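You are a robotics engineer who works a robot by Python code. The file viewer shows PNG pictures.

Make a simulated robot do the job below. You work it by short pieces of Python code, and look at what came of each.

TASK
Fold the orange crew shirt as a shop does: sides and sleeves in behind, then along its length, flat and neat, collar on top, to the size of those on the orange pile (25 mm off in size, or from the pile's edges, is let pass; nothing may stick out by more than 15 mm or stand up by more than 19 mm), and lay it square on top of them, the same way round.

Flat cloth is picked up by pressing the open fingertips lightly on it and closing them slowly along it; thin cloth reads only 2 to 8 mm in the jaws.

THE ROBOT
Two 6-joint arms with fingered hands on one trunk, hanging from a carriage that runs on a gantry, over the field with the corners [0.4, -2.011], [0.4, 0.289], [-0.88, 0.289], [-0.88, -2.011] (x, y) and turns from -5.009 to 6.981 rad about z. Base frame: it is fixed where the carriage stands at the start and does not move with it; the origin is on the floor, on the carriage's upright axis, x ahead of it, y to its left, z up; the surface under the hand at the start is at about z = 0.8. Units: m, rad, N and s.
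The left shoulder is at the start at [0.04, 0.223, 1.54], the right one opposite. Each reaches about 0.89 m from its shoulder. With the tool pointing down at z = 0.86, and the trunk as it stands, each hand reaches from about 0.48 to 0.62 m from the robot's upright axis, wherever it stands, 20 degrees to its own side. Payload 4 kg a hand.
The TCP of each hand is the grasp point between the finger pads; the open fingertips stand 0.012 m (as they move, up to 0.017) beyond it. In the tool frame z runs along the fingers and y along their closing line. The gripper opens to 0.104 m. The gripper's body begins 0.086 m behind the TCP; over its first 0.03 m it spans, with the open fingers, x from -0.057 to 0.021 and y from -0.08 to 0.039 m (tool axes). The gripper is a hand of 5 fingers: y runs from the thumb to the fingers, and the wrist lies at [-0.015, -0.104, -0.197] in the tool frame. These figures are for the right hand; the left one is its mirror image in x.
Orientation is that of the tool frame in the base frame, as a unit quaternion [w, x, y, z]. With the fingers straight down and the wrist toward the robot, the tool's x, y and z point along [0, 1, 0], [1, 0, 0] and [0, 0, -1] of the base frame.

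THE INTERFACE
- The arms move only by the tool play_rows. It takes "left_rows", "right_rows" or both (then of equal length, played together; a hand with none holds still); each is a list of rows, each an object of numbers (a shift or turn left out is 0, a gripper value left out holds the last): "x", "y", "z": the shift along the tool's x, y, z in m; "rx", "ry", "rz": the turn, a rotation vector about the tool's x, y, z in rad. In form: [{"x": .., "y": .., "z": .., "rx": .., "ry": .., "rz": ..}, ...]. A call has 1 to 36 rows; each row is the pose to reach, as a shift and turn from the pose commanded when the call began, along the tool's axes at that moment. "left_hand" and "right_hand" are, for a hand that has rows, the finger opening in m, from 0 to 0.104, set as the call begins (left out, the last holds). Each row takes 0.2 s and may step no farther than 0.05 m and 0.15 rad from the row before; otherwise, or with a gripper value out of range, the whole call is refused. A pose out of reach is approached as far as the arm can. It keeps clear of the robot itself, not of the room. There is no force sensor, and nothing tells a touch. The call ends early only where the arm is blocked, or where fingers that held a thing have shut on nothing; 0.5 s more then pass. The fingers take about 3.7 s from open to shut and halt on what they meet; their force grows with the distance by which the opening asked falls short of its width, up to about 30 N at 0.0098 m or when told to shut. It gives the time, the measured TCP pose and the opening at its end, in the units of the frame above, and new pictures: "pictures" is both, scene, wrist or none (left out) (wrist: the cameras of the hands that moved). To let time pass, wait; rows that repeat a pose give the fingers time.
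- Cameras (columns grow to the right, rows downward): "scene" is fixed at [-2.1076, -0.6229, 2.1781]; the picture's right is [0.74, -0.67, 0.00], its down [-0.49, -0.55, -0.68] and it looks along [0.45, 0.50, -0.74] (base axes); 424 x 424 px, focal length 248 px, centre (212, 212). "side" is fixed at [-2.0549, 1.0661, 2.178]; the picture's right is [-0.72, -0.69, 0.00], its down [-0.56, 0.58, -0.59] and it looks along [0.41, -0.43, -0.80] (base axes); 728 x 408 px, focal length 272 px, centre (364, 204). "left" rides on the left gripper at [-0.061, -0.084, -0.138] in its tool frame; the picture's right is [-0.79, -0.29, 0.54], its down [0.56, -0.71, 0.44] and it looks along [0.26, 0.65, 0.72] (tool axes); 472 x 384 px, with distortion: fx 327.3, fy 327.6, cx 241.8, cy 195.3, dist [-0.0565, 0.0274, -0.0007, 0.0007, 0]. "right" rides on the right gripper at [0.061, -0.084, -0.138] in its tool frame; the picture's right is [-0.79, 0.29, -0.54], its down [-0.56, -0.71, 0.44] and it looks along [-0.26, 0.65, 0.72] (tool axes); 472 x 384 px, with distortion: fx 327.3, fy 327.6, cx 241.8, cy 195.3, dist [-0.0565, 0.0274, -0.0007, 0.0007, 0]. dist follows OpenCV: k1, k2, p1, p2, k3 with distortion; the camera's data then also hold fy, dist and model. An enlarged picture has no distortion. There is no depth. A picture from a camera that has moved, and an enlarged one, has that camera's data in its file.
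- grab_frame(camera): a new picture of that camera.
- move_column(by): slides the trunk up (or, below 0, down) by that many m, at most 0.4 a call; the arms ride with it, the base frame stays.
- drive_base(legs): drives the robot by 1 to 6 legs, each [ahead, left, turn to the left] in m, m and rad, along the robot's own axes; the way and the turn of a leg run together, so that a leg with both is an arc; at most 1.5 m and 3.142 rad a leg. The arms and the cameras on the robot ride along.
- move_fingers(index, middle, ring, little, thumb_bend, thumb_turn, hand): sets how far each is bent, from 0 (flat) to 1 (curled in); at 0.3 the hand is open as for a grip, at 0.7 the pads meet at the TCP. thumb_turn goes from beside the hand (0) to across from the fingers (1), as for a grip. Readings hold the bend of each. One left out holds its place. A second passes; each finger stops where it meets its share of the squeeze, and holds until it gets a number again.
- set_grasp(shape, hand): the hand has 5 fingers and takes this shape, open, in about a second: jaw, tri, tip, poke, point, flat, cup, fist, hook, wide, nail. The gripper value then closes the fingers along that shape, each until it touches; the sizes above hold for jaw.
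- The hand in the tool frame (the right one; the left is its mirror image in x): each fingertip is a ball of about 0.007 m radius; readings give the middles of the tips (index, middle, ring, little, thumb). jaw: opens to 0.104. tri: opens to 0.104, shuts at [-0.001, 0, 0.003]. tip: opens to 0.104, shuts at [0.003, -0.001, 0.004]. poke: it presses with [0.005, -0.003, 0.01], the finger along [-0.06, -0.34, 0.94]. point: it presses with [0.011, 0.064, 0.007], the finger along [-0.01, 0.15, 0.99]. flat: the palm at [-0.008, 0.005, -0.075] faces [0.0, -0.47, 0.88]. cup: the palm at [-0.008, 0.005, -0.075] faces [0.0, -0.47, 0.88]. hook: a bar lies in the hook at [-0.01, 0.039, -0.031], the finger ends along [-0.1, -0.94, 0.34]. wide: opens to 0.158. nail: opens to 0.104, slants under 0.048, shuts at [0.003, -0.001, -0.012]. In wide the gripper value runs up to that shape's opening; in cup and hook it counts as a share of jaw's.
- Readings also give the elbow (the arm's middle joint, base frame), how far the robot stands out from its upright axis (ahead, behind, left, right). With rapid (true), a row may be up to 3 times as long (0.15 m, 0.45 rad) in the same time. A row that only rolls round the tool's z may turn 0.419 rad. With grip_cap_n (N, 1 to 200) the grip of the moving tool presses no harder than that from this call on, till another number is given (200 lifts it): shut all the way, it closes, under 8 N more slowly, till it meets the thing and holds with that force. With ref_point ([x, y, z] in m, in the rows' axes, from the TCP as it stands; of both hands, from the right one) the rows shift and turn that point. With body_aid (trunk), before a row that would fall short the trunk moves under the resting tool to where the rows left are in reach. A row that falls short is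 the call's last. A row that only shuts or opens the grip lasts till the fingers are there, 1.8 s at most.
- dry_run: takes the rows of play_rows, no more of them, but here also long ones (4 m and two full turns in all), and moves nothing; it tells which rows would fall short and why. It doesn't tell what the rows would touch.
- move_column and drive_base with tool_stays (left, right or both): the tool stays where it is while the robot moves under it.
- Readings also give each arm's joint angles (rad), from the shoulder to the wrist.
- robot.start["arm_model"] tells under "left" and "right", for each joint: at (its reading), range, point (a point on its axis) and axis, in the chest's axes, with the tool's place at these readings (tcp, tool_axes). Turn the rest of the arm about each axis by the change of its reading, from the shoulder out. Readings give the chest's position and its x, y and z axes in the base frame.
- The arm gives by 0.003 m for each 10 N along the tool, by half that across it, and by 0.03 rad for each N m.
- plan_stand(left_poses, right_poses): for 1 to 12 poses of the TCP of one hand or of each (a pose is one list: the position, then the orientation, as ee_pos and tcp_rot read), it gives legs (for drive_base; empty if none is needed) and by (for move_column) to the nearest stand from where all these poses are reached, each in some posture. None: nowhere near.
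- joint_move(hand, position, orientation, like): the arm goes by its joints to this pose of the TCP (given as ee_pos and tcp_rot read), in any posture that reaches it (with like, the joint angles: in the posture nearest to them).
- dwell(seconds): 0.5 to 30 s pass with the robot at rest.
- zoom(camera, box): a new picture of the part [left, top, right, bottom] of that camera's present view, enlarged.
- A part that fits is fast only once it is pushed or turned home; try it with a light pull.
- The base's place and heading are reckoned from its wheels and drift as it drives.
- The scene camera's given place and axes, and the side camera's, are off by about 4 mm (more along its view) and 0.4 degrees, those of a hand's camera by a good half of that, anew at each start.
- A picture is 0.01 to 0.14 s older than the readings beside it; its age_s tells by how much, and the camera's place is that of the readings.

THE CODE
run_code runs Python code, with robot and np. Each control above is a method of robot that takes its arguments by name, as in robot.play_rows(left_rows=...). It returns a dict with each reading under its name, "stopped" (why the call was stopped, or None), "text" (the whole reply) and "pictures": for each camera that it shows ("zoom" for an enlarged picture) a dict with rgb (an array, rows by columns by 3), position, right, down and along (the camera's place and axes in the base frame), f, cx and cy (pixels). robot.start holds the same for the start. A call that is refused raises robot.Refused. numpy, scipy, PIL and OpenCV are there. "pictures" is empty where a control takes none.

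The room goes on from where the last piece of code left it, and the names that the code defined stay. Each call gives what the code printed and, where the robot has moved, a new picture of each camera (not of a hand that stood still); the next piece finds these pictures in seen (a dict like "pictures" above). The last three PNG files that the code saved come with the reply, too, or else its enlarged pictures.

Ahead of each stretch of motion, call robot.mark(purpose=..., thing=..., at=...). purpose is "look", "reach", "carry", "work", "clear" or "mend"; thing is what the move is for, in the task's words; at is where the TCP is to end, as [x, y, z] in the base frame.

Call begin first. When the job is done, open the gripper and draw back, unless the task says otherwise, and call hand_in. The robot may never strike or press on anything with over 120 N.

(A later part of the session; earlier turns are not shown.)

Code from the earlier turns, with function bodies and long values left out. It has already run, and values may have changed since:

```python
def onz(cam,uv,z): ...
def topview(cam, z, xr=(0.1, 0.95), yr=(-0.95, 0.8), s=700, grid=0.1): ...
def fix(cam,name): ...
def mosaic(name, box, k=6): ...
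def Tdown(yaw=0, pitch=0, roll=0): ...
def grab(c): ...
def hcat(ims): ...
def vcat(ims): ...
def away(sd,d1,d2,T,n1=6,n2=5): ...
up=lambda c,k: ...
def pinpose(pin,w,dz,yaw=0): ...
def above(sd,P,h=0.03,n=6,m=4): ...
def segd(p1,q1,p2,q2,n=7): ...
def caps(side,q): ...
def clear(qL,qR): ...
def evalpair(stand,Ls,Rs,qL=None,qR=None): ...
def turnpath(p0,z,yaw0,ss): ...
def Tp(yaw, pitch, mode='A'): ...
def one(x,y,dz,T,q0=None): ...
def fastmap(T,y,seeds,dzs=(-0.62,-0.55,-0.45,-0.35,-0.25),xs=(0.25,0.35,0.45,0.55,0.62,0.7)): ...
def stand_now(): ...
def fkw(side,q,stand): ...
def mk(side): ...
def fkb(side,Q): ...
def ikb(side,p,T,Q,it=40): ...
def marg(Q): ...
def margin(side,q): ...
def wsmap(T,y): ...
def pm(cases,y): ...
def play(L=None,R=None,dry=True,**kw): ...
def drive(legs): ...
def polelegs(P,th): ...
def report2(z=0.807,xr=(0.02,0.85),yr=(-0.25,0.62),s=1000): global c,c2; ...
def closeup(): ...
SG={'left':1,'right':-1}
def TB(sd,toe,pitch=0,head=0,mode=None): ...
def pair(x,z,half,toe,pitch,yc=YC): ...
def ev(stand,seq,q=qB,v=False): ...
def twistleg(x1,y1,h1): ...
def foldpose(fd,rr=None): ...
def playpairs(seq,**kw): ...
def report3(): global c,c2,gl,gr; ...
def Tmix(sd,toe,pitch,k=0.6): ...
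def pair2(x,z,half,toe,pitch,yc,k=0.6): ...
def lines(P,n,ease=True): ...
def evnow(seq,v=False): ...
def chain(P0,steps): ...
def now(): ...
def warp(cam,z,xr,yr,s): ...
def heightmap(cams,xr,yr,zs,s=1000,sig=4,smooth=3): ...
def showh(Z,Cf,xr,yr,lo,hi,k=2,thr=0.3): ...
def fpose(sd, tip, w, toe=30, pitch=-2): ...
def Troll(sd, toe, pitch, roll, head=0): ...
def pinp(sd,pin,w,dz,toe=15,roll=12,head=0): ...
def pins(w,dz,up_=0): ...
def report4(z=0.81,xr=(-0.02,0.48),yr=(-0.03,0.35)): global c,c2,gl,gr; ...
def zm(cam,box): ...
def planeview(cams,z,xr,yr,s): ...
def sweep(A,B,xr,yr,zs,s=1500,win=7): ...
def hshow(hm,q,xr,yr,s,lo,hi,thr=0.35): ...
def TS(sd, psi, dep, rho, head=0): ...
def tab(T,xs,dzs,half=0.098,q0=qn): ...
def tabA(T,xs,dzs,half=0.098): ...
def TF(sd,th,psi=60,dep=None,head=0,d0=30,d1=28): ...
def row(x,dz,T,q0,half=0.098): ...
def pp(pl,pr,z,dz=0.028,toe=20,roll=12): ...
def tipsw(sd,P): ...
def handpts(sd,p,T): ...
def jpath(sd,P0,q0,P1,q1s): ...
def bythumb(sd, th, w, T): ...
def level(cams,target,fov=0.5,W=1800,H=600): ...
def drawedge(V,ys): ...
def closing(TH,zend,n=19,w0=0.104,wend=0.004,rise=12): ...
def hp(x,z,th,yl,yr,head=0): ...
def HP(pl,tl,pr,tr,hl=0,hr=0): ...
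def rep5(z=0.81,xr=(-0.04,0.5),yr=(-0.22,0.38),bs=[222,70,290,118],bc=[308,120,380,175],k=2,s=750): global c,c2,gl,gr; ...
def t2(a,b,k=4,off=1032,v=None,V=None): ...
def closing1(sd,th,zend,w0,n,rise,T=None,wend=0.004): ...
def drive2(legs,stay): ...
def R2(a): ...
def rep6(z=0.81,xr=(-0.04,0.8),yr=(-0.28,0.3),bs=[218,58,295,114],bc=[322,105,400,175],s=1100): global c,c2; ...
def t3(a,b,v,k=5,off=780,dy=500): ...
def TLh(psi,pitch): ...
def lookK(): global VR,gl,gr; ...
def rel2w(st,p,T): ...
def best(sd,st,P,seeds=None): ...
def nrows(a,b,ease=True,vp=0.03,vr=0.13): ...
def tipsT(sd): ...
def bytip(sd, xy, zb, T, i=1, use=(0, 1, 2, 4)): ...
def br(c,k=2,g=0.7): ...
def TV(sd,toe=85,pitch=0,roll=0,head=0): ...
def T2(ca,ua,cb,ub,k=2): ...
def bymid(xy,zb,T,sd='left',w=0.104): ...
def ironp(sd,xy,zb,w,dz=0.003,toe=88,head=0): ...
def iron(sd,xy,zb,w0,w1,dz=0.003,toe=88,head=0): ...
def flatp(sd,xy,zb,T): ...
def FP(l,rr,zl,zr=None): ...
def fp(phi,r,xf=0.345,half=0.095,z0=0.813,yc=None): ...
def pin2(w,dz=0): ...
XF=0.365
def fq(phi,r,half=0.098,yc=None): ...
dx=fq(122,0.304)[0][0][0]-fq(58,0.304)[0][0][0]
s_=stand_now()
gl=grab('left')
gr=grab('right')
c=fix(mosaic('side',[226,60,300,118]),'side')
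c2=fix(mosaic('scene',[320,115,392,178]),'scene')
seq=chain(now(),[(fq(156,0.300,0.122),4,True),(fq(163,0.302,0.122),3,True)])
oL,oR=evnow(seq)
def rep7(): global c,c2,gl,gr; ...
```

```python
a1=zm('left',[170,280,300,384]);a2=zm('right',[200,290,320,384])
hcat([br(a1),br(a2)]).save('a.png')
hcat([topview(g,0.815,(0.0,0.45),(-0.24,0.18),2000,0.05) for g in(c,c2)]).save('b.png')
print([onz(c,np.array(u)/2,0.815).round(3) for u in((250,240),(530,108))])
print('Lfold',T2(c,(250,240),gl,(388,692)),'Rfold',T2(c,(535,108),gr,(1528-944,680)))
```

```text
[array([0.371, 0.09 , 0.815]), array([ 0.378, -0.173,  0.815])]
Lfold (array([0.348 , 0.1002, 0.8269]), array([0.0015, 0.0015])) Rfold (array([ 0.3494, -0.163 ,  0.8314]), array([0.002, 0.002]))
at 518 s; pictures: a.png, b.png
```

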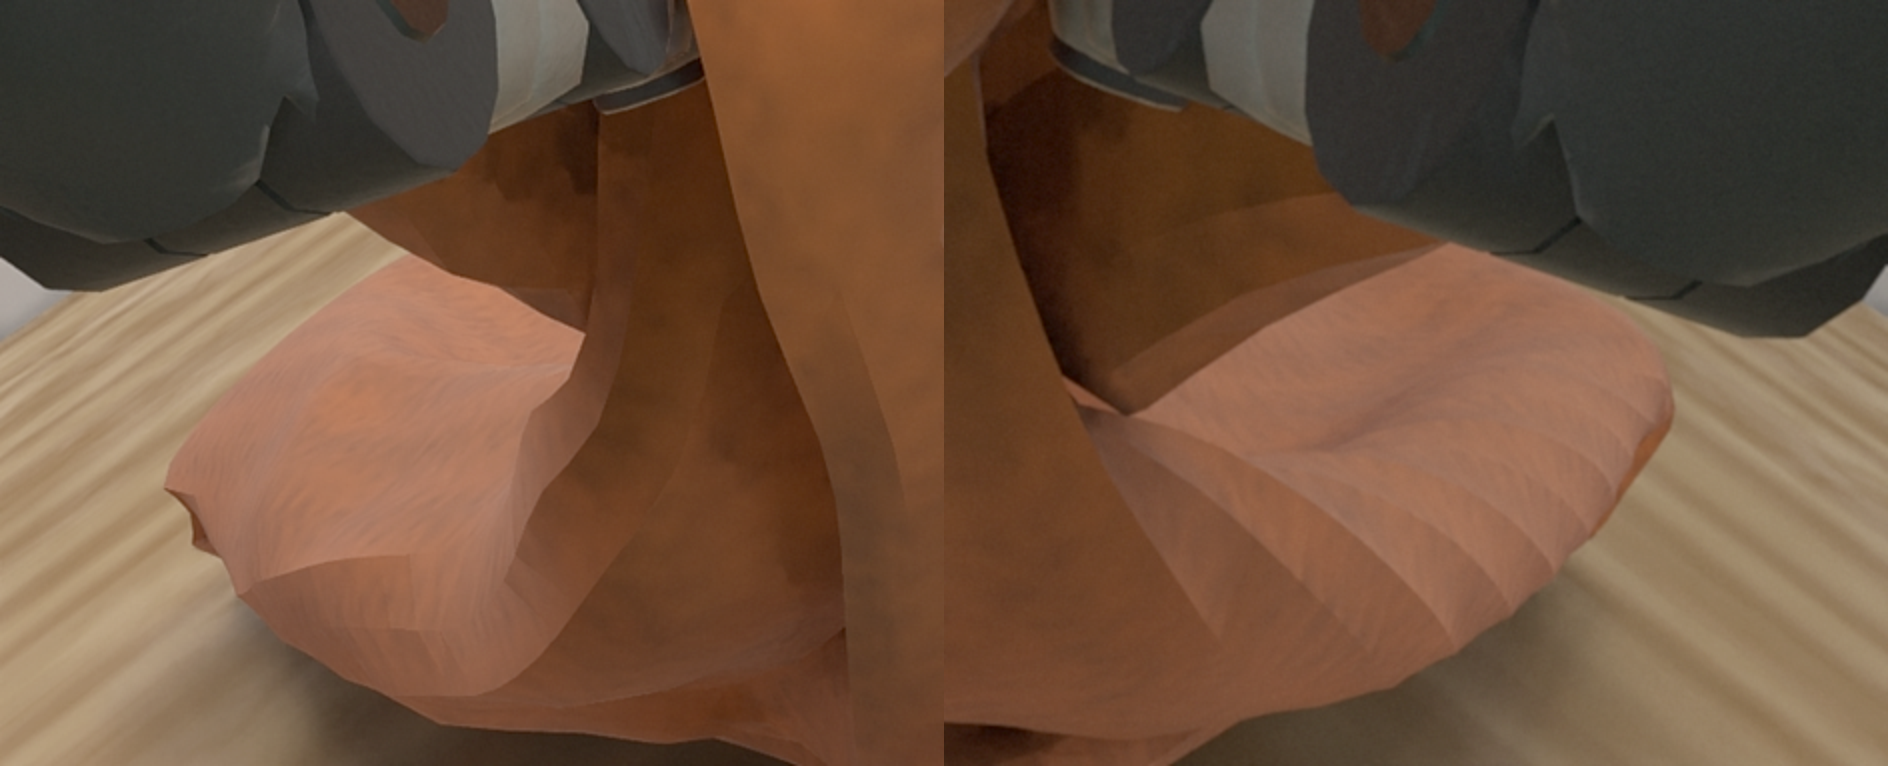

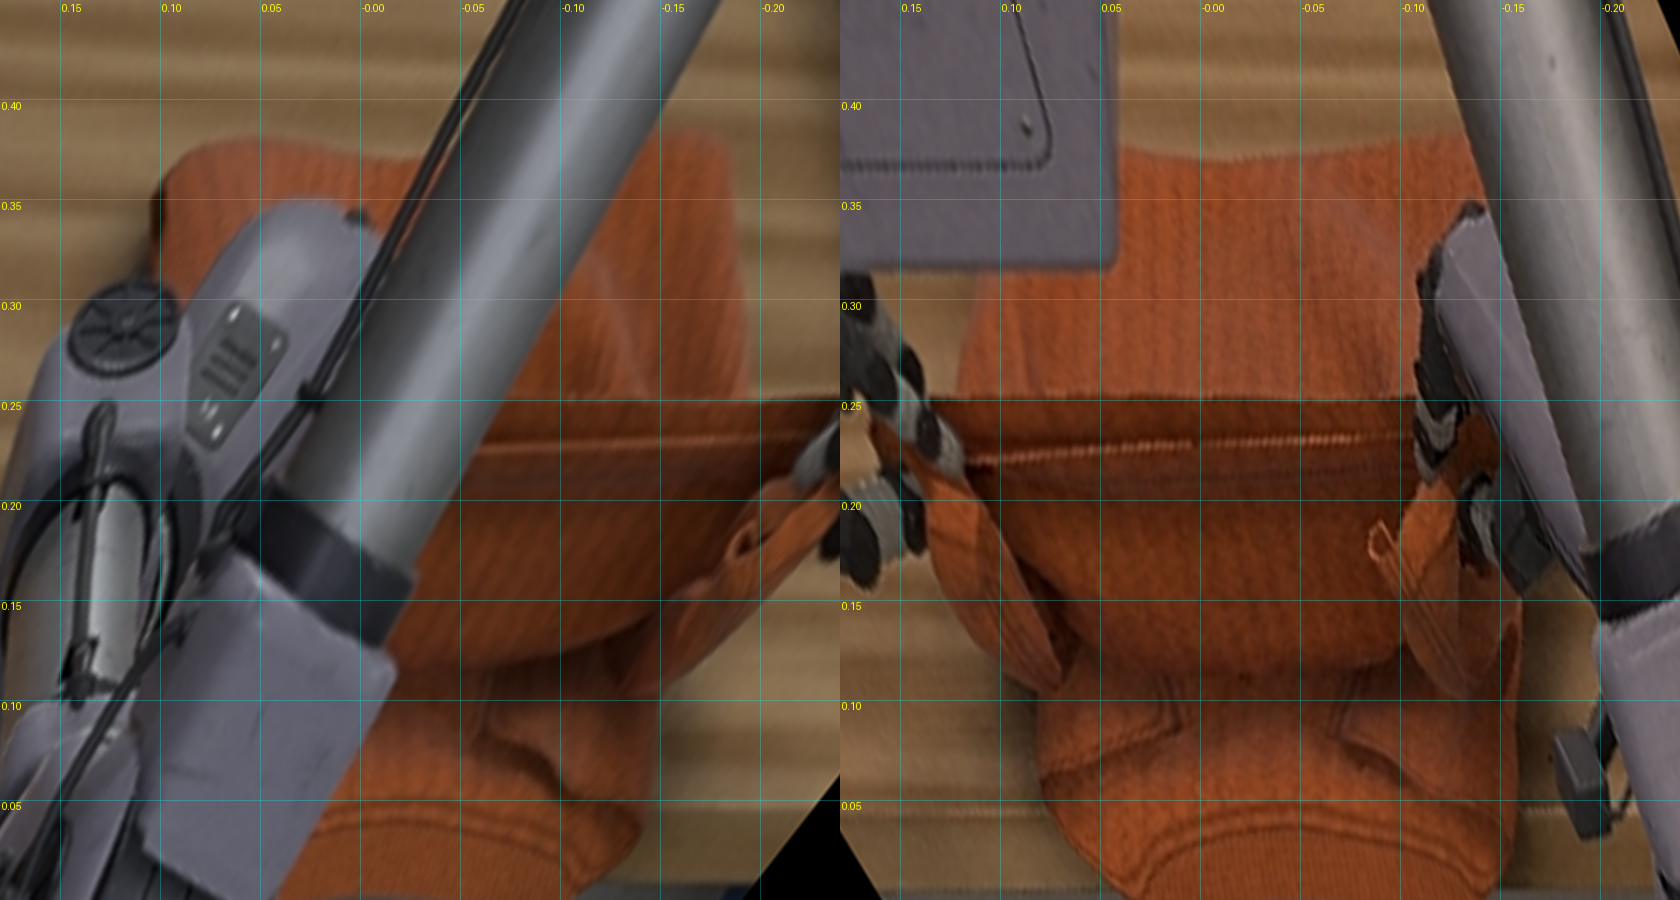

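```python
def fz(x,z,half,toe,pitch,roll,yc=-0.033):return [(np.array([x,yc+SG[sd]*half,z]),Troll(sd,toe,pitch,roll)) for sd in('left','right')]
upp=[(fz(0.13,0.995,0.12,38,48,7),4,False),(fz(0.21,1.06,0.119,37,42,9),3,False),(fz(0.30,1.095,0.118,36,36,10),3,False),(fz(0.392,1.098,0.118,35,30,10),4,True)]
dwn=[(fz(0.325,1.088,0.118,36,35,10),3,False),(fz(0.228,1.046,0.118,37,41,9),4,False),(fz(0.163,0.99,0.118,38,47,7),3,False),(fz(0.12,0.932,0.118,38,52,5),3,False),(fz(0.098,0.89,0.117,38,56,4),3,False)]
s1=chain(now(),upp);s2=chain(s1[-1],dwn)
oL,oR=evnow(s1+s2);assert min(o[2] for o in oL+oR)>0.04 and max(o[0] for o in oL+oR)<0.001
robot.mark(purpose='mend',thing='orange crew shirt, hem half (lay it again)',at=[0.392,0.085,1.098])
r=playpairs(s1)
c=fix(mosaic('side',[216,42,300,118]),'side');c2=fix(mosaic('scene',[320,102,402,178]),'scene');hcat([up(c,2),up(c2,2)]).save('c.png')
robot.mark(purpose='work',thing='orange crew shirt, fold along its length',at=[0.08,0.075,0.838])
r=playpairs(s2)
rep7()
```

```text
err 0.0001 margin 0.21 sv 0.052 clear 0.156
t 520.9 stopped None chest [-0.286, -0.0317, 1.3463] base [-0.2865, -0.0308, 0.004]
  left [0.3918 0.0838 1.0981] dev [-0.2 -1.2  0.1] rot [ 0.007  0.002 -0.001] w 0.0 bend [0.68, 0.71, 0.72, 0.72, 0.7, 1.0] tipz [1.0902 1.0885 1.0872 1.0953 1.0832]
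  right [ 0.3924 -0.1509  1.0974] dev [ 0.4  0.1 -0.6] rot [-0.003  0.005 -0.009] w 0.0 bend [0.7, 0.71, 0.72, 0.72, 0.68, 1.0] tipz [1.0888 1.0855 1.0868 1.0947 1.0823]
t 526.1 stopped None chest [-0.2855, -0.0318, 1.3464] base [-0.2865, -0.0307, 0.004]
  left [0.0987 0.0839 0.8894] dev [ 0.7 -0.1 -0.6] rot [ 0.011 -0.002  0.001] w 0.0 bend [0.69, 0.71, 0.72, 0.72, 0.7, 1.0] tipz [0.8833 0.8835 0.8818 0.8882 0.872 ]
  right [ 0.0981 -0.148   0.8907] dev [0.1 2.  0.7] rot [ 0.001  0.001 -0.004] w 0.0 bend [0.7, 0.71, 0.72, 0.72, 0.68, 1.0] tipz [0.8835 0.8818 0.8829 0.8891 0.8731]
at 527 s; pictures: scene, right, left, side, c.png, a.png, b.png
```

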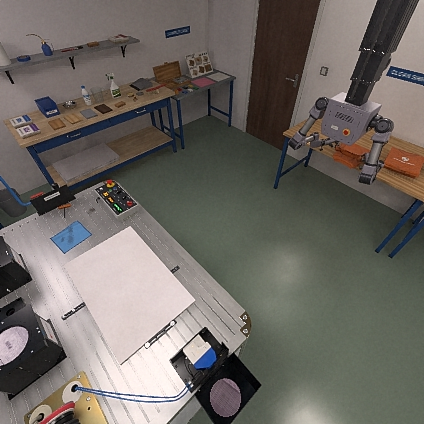

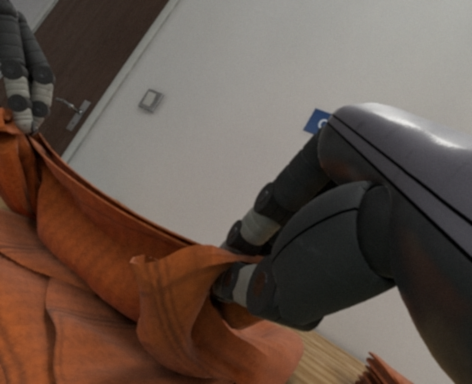

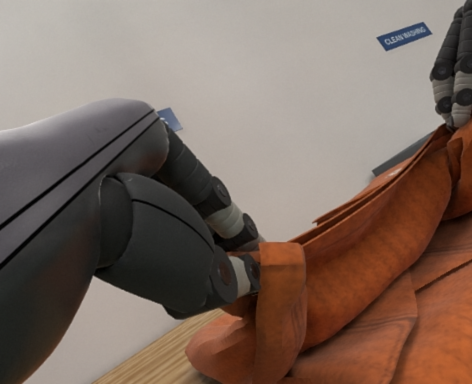

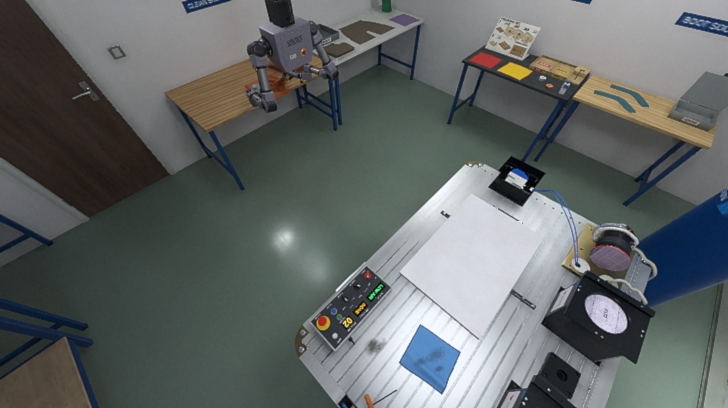

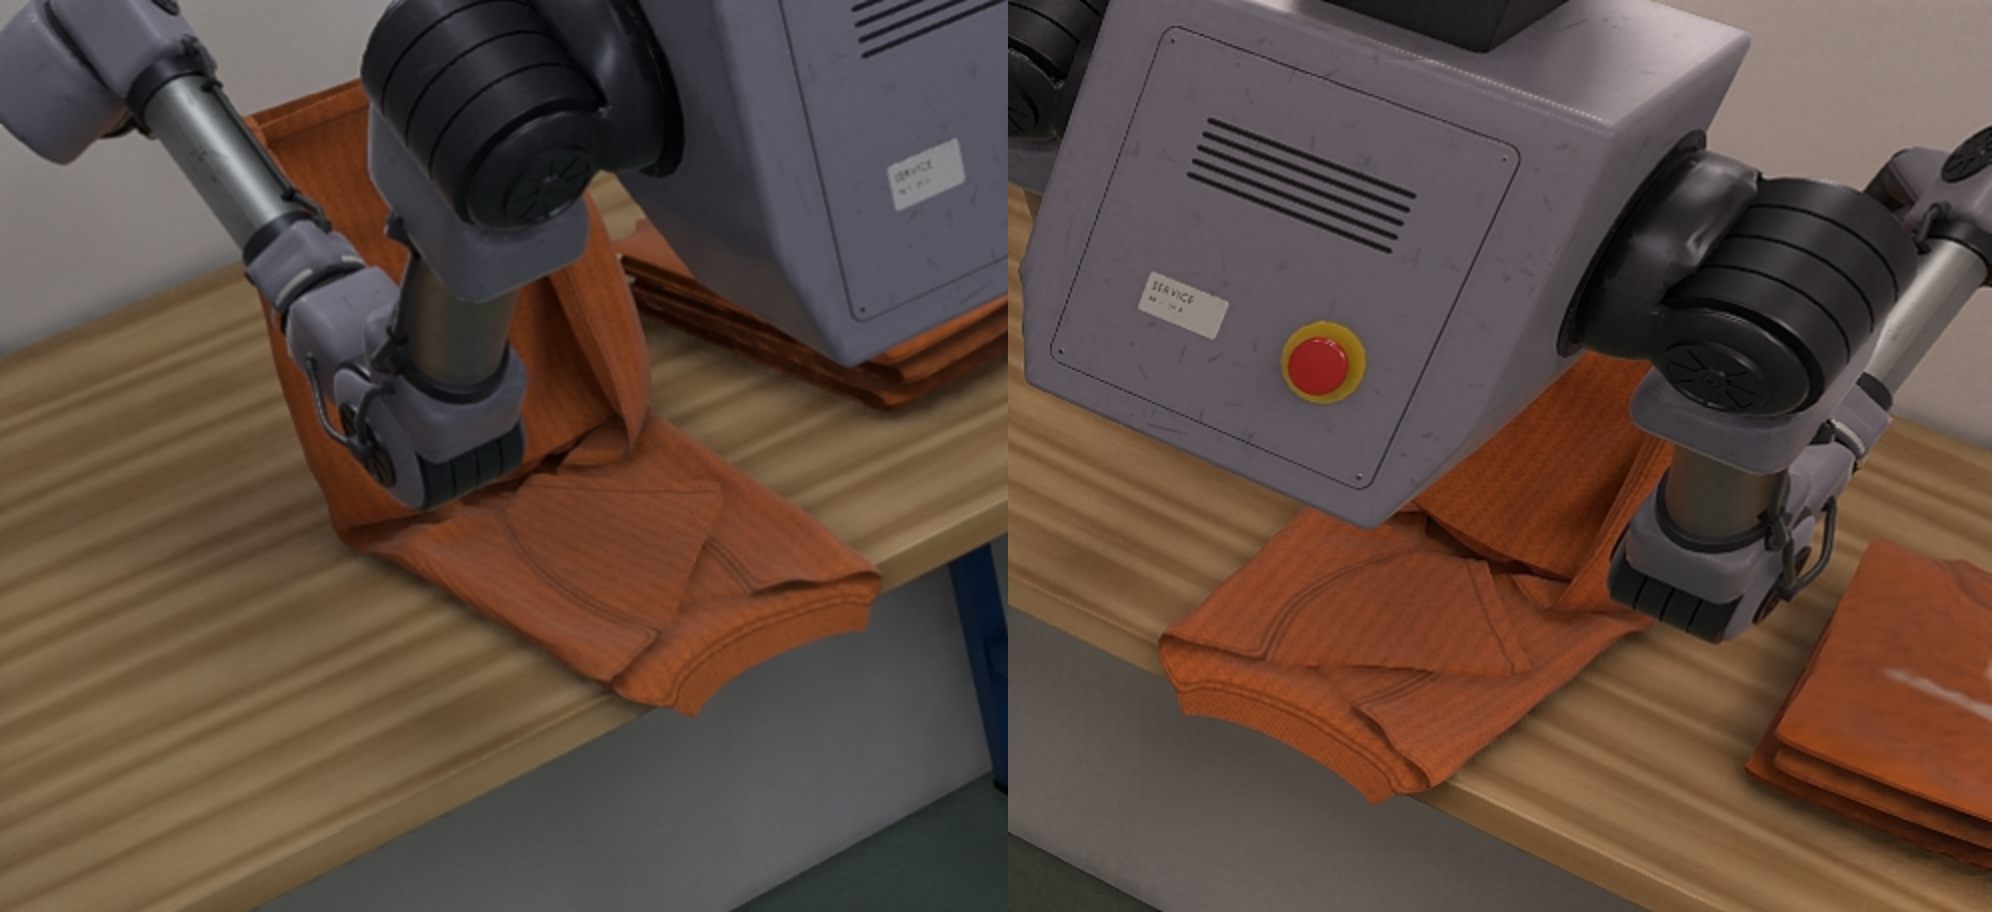

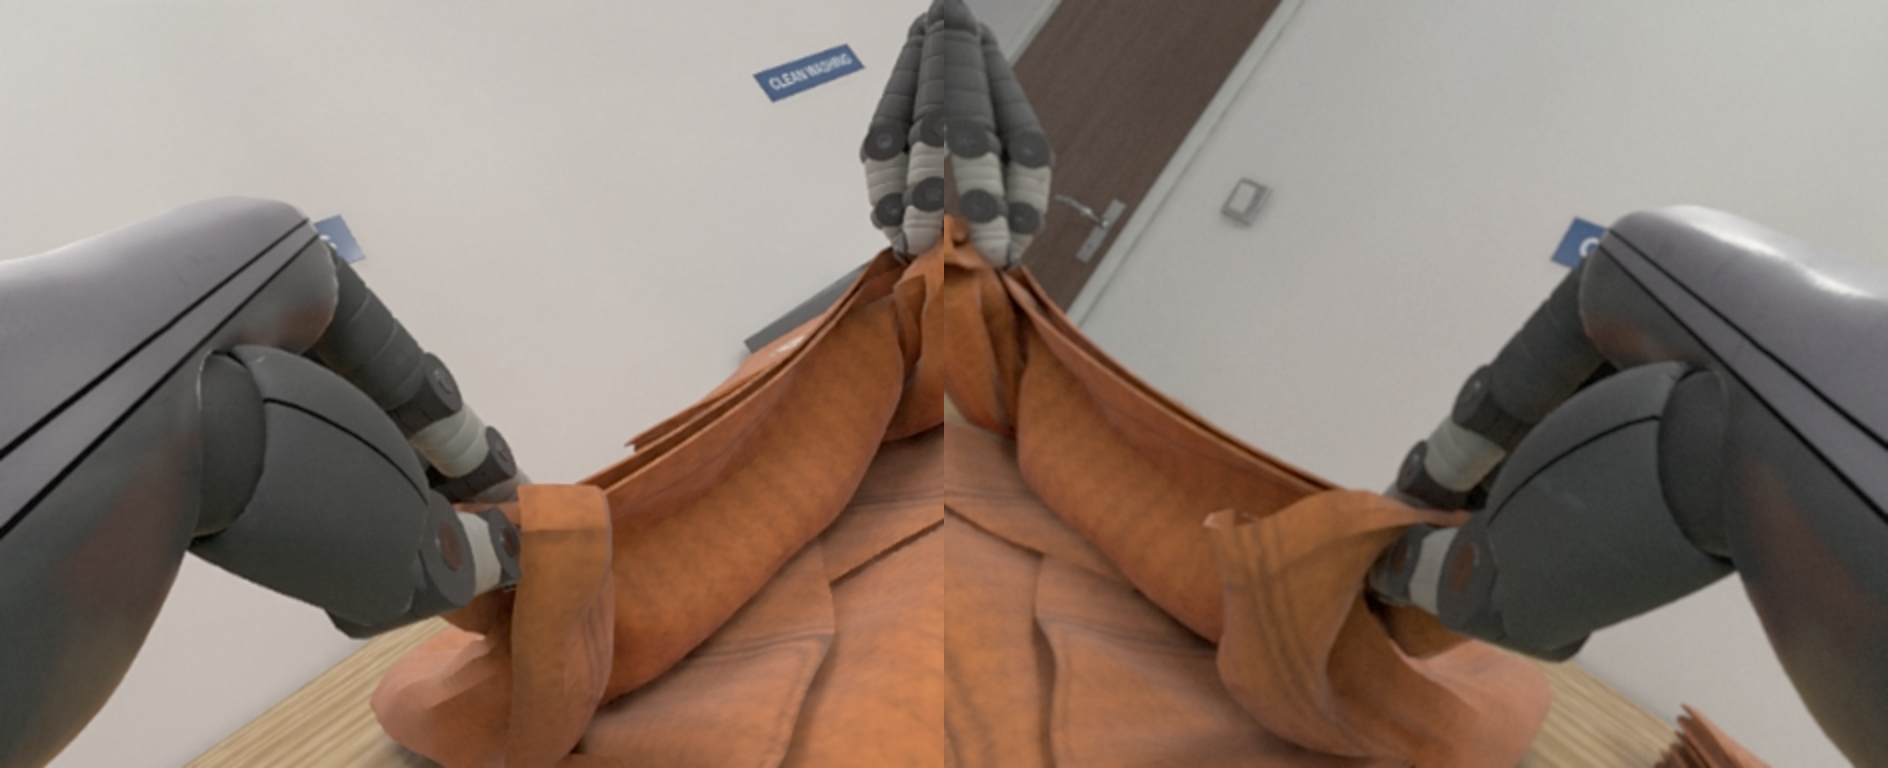

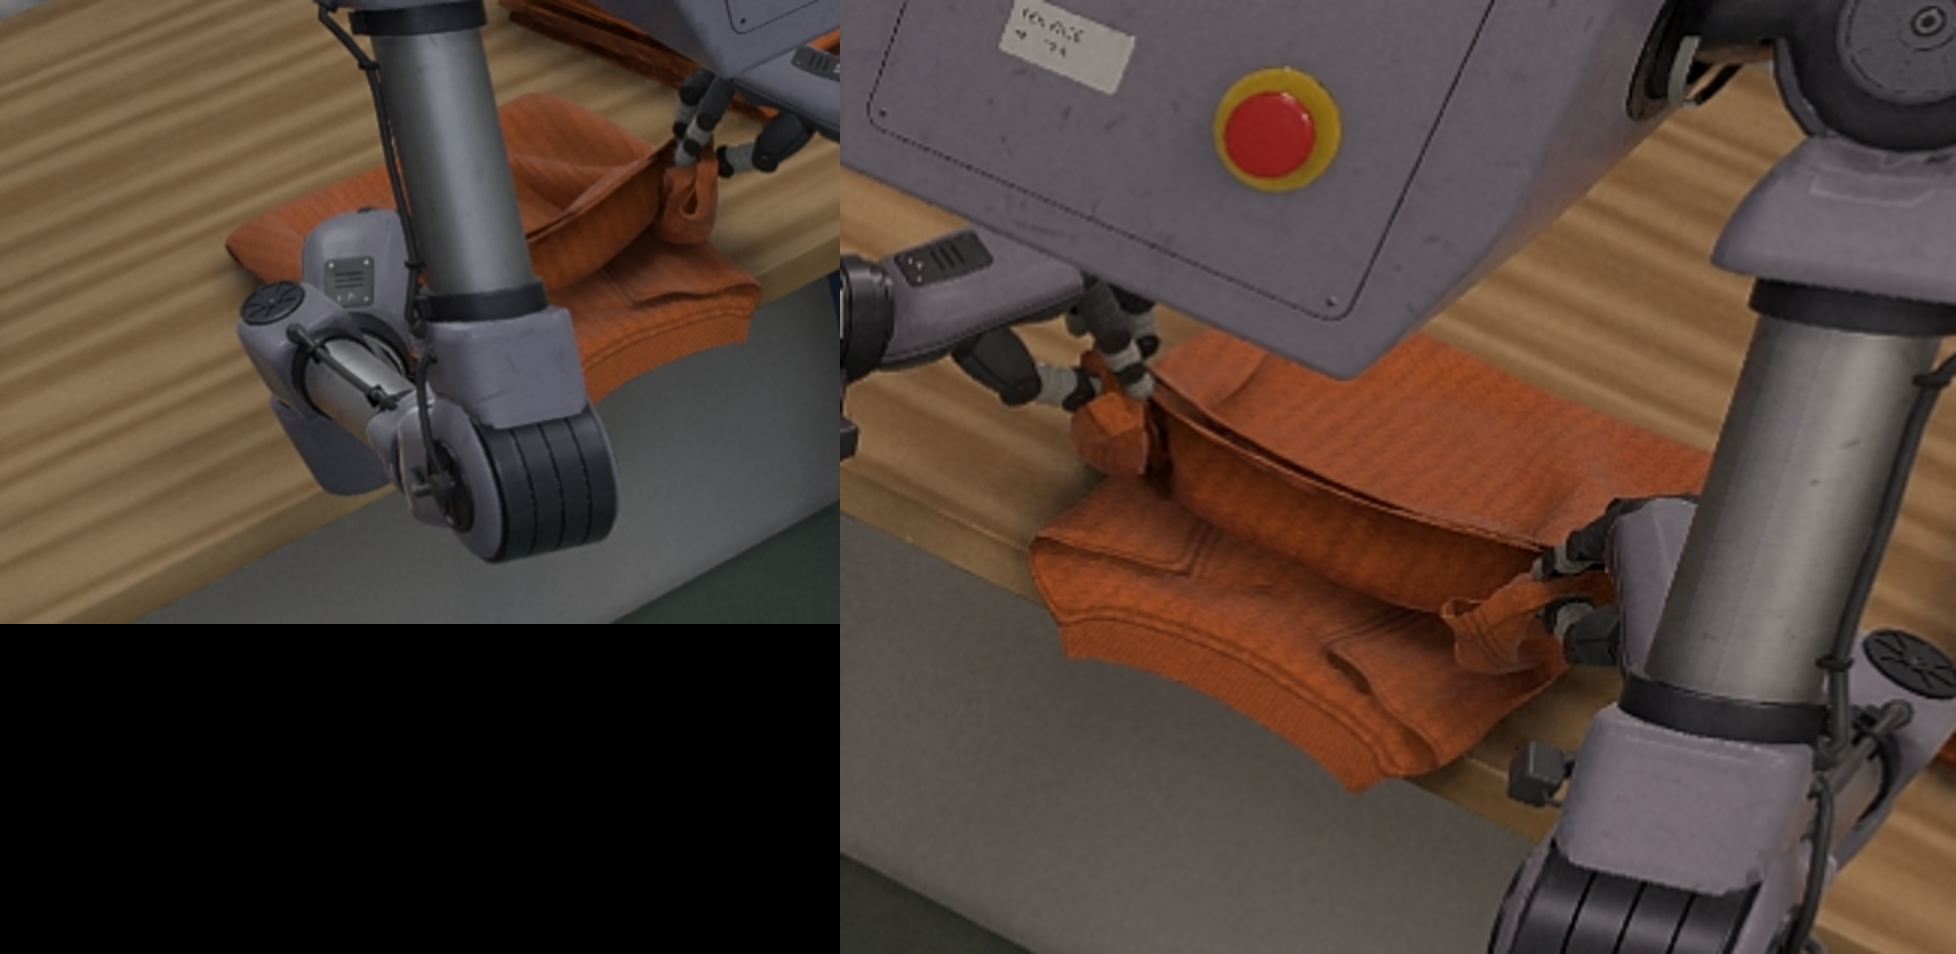

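```python
import linecache, inspect
rep7()
```

```text
at 527 s; pictures: a.png, b.png
```

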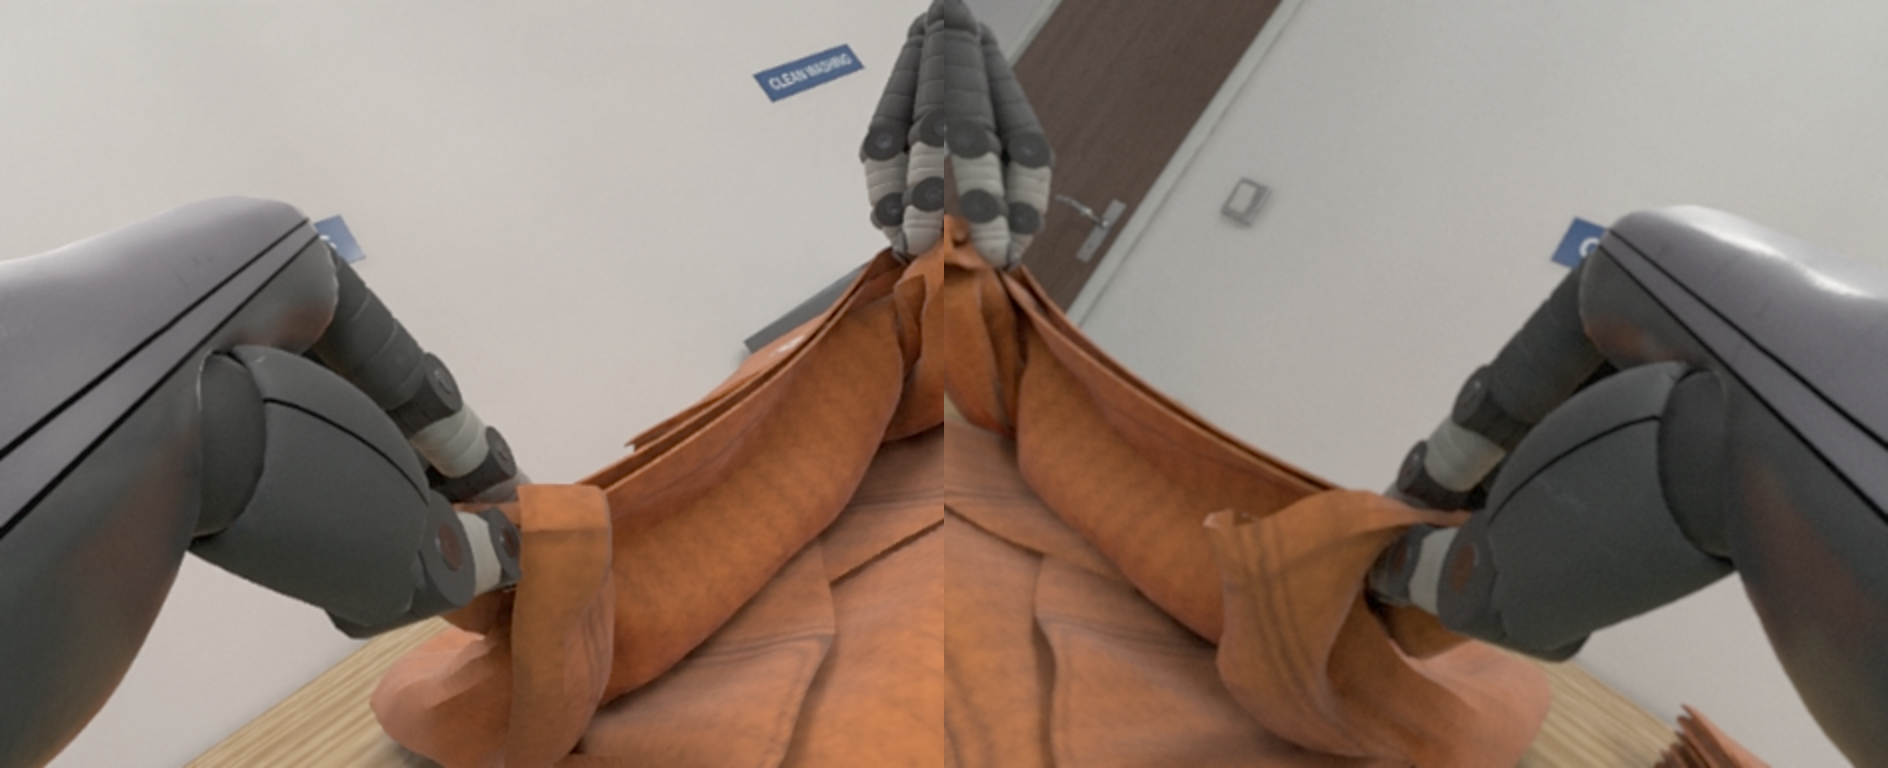

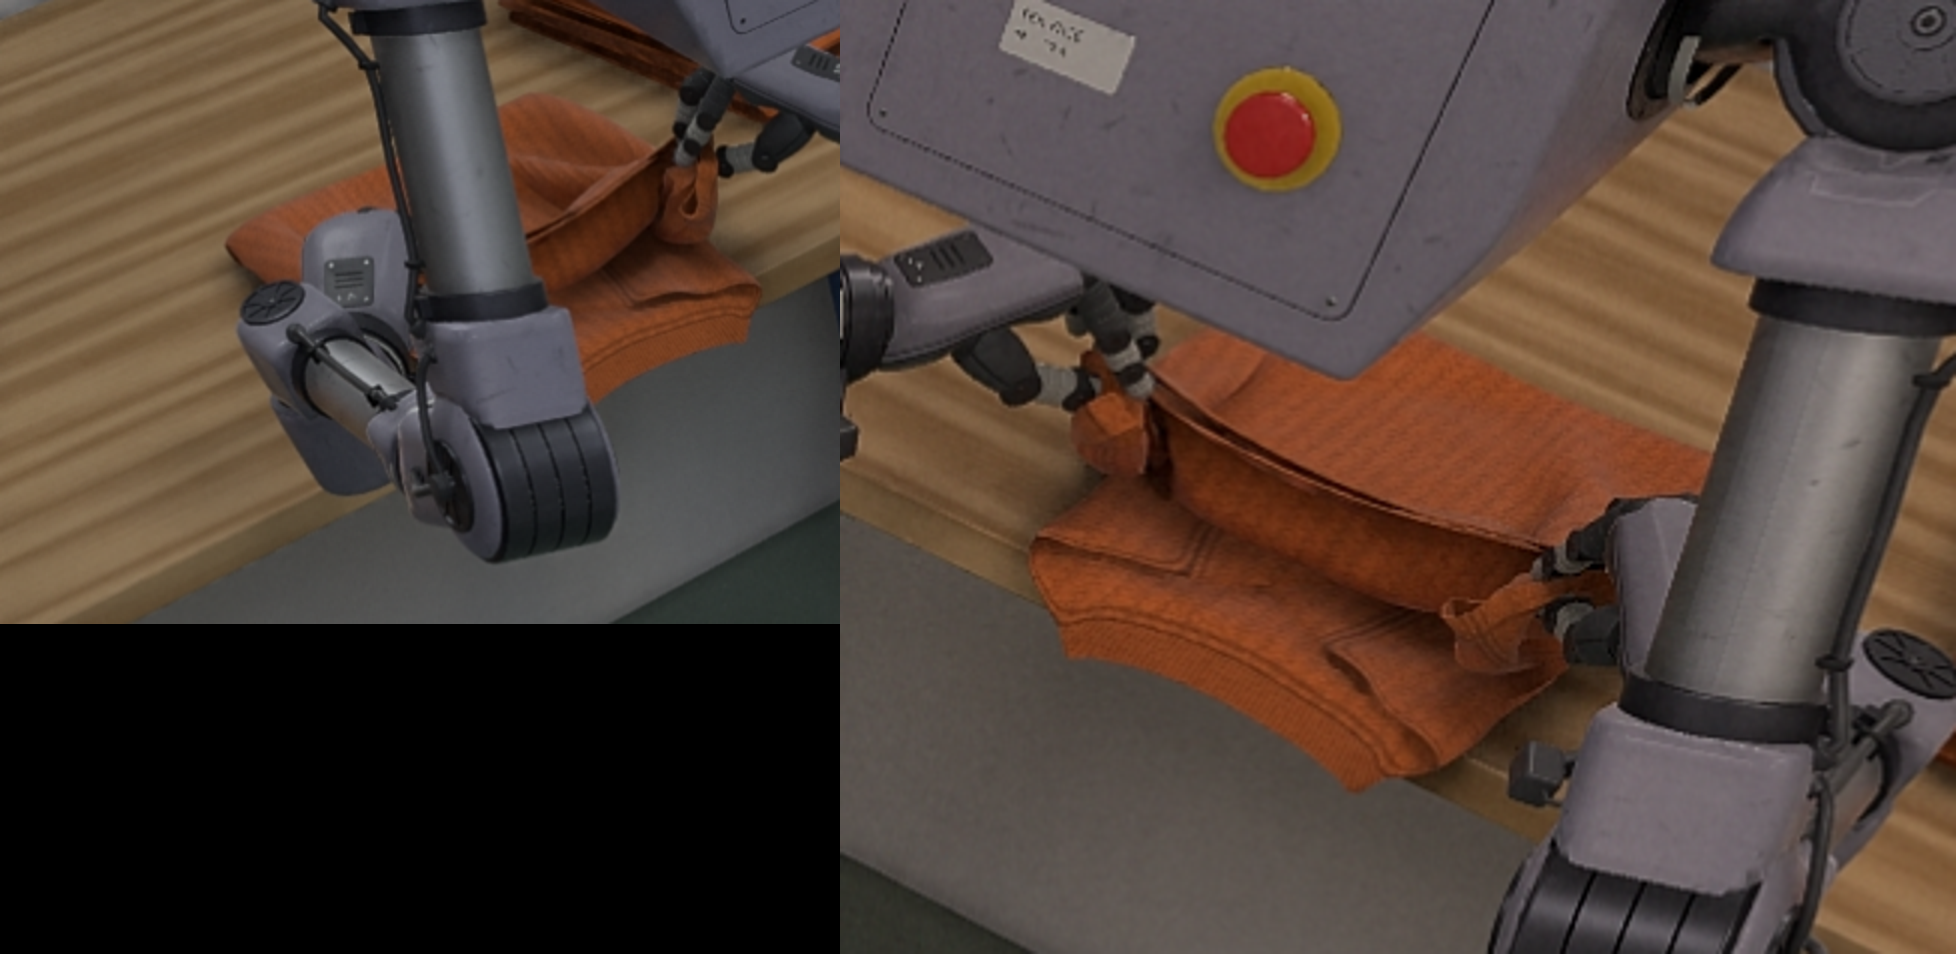

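```python
ks=sorted([int(k[4:]) for k in linecache.cache if k.startswith('code') and k[4:].isdigit()])
print(ks[-5:])
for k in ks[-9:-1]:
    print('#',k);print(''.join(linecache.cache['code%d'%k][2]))
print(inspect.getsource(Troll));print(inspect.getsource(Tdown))
hcat([topview(c,0.808,(-0.02,0.48),(-0.28,0.22),1600,0.05),topview(c2,0.808,(-0.02,0.48),(-0.28,0.22),1600,0.05)]).save('t.png')
```

```text
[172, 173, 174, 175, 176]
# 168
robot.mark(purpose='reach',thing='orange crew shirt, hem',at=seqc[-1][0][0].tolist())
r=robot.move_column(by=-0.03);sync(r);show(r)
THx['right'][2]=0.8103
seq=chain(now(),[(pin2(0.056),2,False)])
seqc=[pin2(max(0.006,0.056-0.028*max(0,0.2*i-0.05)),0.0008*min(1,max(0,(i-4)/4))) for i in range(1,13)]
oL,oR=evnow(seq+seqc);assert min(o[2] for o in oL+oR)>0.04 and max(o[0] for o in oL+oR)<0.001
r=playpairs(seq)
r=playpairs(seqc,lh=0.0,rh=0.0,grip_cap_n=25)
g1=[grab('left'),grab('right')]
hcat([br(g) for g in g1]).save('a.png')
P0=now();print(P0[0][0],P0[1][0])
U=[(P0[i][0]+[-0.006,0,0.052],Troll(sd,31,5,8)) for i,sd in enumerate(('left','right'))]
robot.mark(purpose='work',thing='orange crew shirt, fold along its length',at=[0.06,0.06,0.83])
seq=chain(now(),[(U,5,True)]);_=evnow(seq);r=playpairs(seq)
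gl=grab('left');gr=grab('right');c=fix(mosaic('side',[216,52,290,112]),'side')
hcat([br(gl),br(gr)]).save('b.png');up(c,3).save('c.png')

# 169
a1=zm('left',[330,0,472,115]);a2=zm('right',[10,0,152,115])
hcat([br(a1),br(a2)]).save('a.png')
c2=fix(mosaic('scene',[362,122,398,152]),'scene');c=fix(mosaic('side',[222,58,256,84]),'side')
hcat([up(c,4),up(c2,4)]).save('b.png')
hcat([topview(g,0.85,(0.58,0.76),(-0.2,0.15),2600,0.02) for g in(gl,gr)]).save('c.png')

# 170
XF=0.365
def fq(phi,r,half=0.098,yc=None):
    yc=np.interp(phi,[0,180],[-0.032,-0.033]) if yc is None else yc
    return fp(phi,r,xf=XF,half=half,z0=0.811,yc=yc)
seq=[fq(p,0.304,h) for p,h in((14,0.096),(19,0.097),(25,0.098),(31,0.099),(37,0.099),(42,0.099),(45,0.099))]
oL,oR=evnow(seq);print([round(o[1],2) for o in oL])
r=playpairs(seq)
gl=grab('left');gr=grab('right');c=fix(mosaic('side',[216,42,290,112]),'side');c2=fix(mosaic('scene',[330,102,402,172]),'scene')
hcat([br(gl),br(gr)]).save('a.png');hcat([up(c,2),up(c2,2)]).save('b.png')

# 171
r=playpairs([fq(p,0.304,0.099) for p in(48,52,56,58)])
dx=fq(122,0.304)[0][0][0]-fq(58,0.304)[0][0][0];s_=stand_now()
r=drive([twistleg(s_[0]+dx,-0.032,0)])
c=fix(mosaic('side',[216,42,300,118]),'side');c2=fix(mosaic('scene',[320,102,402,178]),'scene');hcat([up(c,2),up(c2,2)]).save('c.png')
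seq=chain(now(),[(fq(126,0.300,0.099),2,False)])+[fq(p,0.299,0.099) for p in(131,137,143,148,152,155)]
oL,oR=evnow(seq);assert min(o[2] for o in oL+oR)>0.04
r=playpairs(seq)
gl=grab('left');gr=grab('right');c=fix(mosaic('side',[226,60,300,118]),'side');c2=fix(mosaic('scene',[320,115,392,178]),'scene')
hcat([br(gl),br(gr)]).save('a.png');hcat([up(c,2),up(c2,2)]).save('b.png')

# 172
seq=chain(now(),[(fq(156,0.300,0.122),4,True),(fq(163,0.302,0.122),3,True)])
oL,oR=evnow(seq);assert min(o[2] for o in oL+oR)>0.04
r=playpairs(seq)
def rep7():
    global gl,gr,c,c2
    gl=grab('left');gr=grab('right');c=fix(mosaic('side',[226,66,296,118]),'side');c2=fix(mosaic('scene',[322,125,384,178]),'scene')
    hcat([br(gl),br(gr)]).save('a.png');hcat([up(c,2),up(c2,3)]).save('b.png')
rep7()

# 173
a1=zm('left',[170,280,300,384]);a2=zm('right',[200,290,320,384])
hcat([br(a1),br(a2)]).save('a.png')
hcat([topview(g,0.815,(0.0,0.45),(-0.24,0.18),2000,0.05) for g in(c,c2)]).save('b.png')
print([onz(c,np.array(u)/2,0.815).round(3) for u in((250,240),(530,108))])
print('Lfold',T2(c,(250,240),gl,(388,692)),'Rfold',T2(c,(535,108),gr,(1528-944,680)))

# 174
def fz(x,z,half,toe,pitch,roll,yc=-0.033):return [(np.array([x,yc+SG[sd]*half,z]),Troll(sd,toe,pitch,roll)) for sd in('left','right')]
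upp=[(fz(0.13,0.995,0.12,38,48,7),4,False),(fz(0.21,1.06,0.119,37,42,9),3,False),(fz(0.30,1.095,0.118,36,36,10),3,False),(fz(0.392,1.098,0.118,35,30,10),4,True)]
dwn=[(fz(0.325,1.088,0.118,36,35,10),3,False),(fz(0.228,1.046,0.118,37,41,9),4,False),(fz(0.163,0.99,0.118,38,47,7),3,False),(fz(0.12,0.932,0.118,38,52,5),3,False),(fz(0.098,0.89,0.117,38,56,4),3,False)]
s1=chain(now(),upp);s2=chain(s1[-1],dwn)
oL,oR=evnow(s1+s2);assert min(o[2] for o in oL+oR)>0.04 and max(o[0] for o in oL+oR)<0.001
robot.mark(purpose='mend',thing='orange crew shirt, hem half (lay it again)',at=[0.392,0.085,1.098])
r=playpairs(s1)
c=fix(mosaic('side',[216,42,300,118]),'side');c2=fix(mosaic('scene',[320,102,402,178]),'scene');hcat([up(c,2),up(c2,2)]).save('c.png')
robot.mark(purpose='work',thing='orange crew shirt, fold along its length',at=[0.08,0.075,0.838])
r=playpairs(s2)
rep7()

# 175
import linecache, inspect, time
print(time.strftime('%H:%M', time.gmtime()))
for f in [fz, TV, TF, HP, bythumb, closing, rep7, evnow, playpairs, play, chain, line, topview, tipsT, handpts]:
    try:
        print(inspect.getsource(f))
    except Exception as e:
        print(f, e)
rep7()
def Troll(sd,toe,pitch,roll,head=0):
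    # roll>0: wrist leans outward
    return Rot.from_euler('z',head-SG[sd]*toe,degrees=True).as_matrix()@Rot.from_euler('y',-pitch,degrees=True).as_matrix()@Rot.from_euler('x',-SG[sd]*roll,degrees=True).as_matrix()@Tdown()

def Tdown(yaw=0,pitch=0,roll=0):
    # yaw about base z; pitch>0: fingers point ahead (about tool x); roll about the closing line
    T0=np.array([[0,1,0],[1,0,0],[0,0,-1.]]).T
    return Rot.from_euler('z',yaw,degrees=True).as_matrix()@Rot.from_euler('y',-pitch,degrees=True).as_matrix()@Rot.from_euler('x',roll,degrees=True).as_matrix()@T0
at 527 s; pictures: t.png
```

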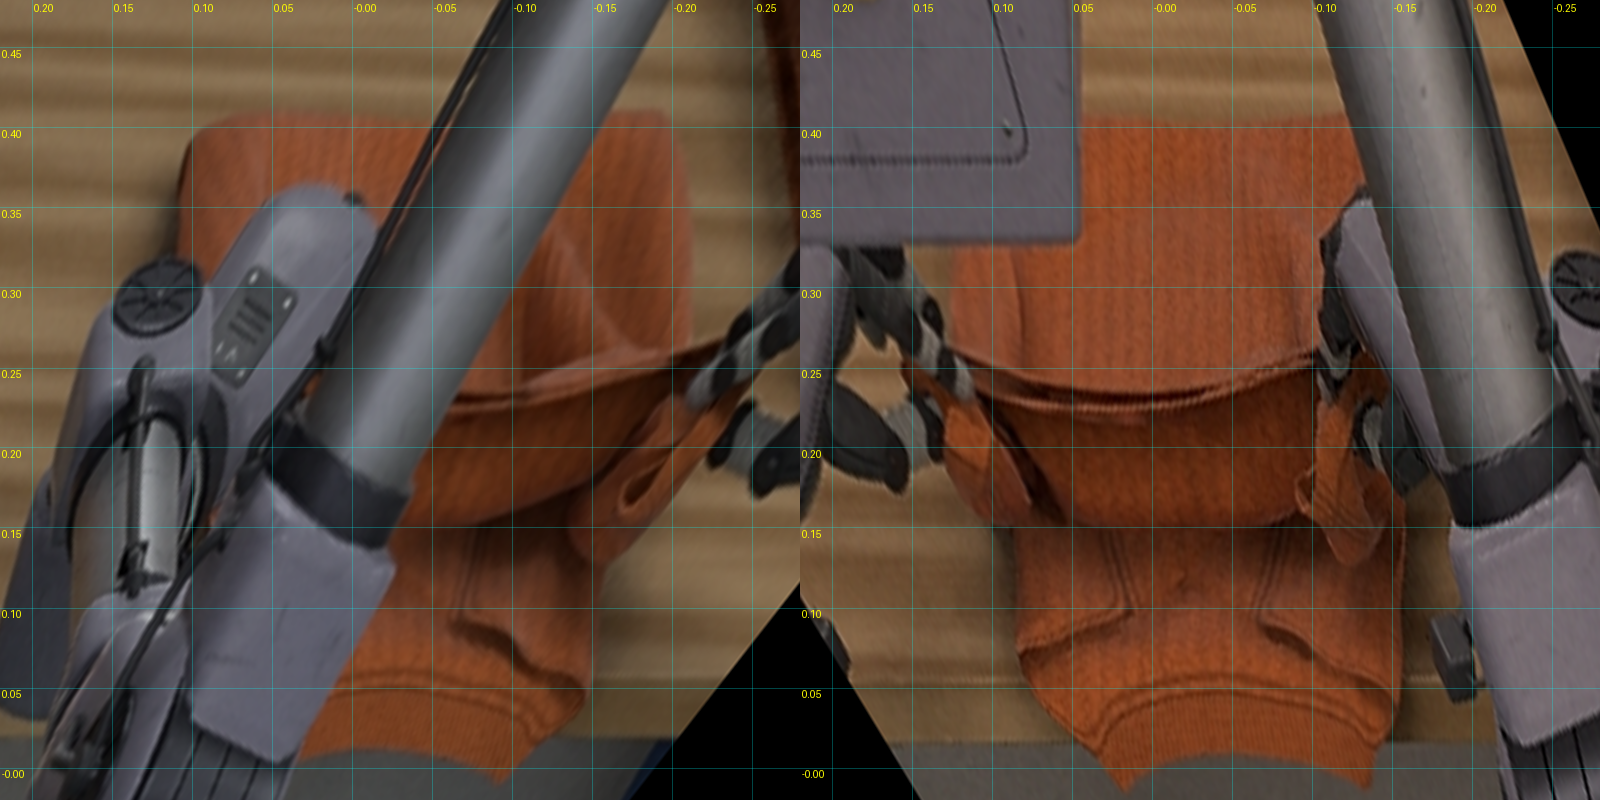

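```python
seq=chain(now(),[(fz(0.082,0.864,0.113,38,59,3),3,False),(fz(0.073,0.845,0.108,38,62,3),3,True)])
oL,oR=evnow(seq);assert min(o[2] for o in oL+oR)>0.04 and max(o[0] for o in oL+oR)<0.001
for i,sd in enumerate(('left','right')):print(handpts(sd,*seq[-1][i]).round(3))
r=playpairs(seq)
rep7()
```

```text
err 0.0000 margin 0.39 sv 0.063 clear 0.142
[[ 0.094  0.044  0.892]
 [ 0.12   0.077  0.893]
 [ 0.122  0.107  0.897]
 [ 0.053  0.09   0.783]
 [-0.089  0.134  0.837]
 [ 0.014  0.2    0.82 ]
 [ 0.058  0.165  0.925]
 [ 0.007  0.106  0.927]
 [-0.086  0.232  0.845]]
[[ 0.094 -0.11   0.892]
 [ 0.12  -0.143  0.893]
 [ 0.122 -0.173  0.897]
 [ 0.053 -0.156  0.783]
 [-0.089 -0.2    0.837]
 [ 0.014 -0.266  0.82 ]
 [ 0.058 -0.231  0.925]
 [ 0.007 -0.172  0.927]
 [-0.086 -0.298  0.845]]
t 528.2 stopped None chest [-0.2856, -0.0318, 1.3464] base [-0.2865, -0.0308, 0.004]
  left [0.0737 0.0757 0.8453] dev [0.7 0.7 0.3] rot [0.005 0.    0.007] w 0.0 bend [0.69, 0.71, 0.72, 0.72, 0.7, 1.0] tipz [0.8404 0.8401 0.8379 0.8434 0.8277]
  right [ 0.0728 -0.1392  0.847 ] dev [-0.2  1.8  2. ] rot [ 0.001  0.012 -0.01 ] w 0.0 bend [0.7, 0.71, 0.72, 0.72, 0.68, 1.0] tipz [0.8402 0.8387 0.8393 0.8448 0.8291]
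at 529 s; pictures: scene, right, left, side, a.png, b.png
```

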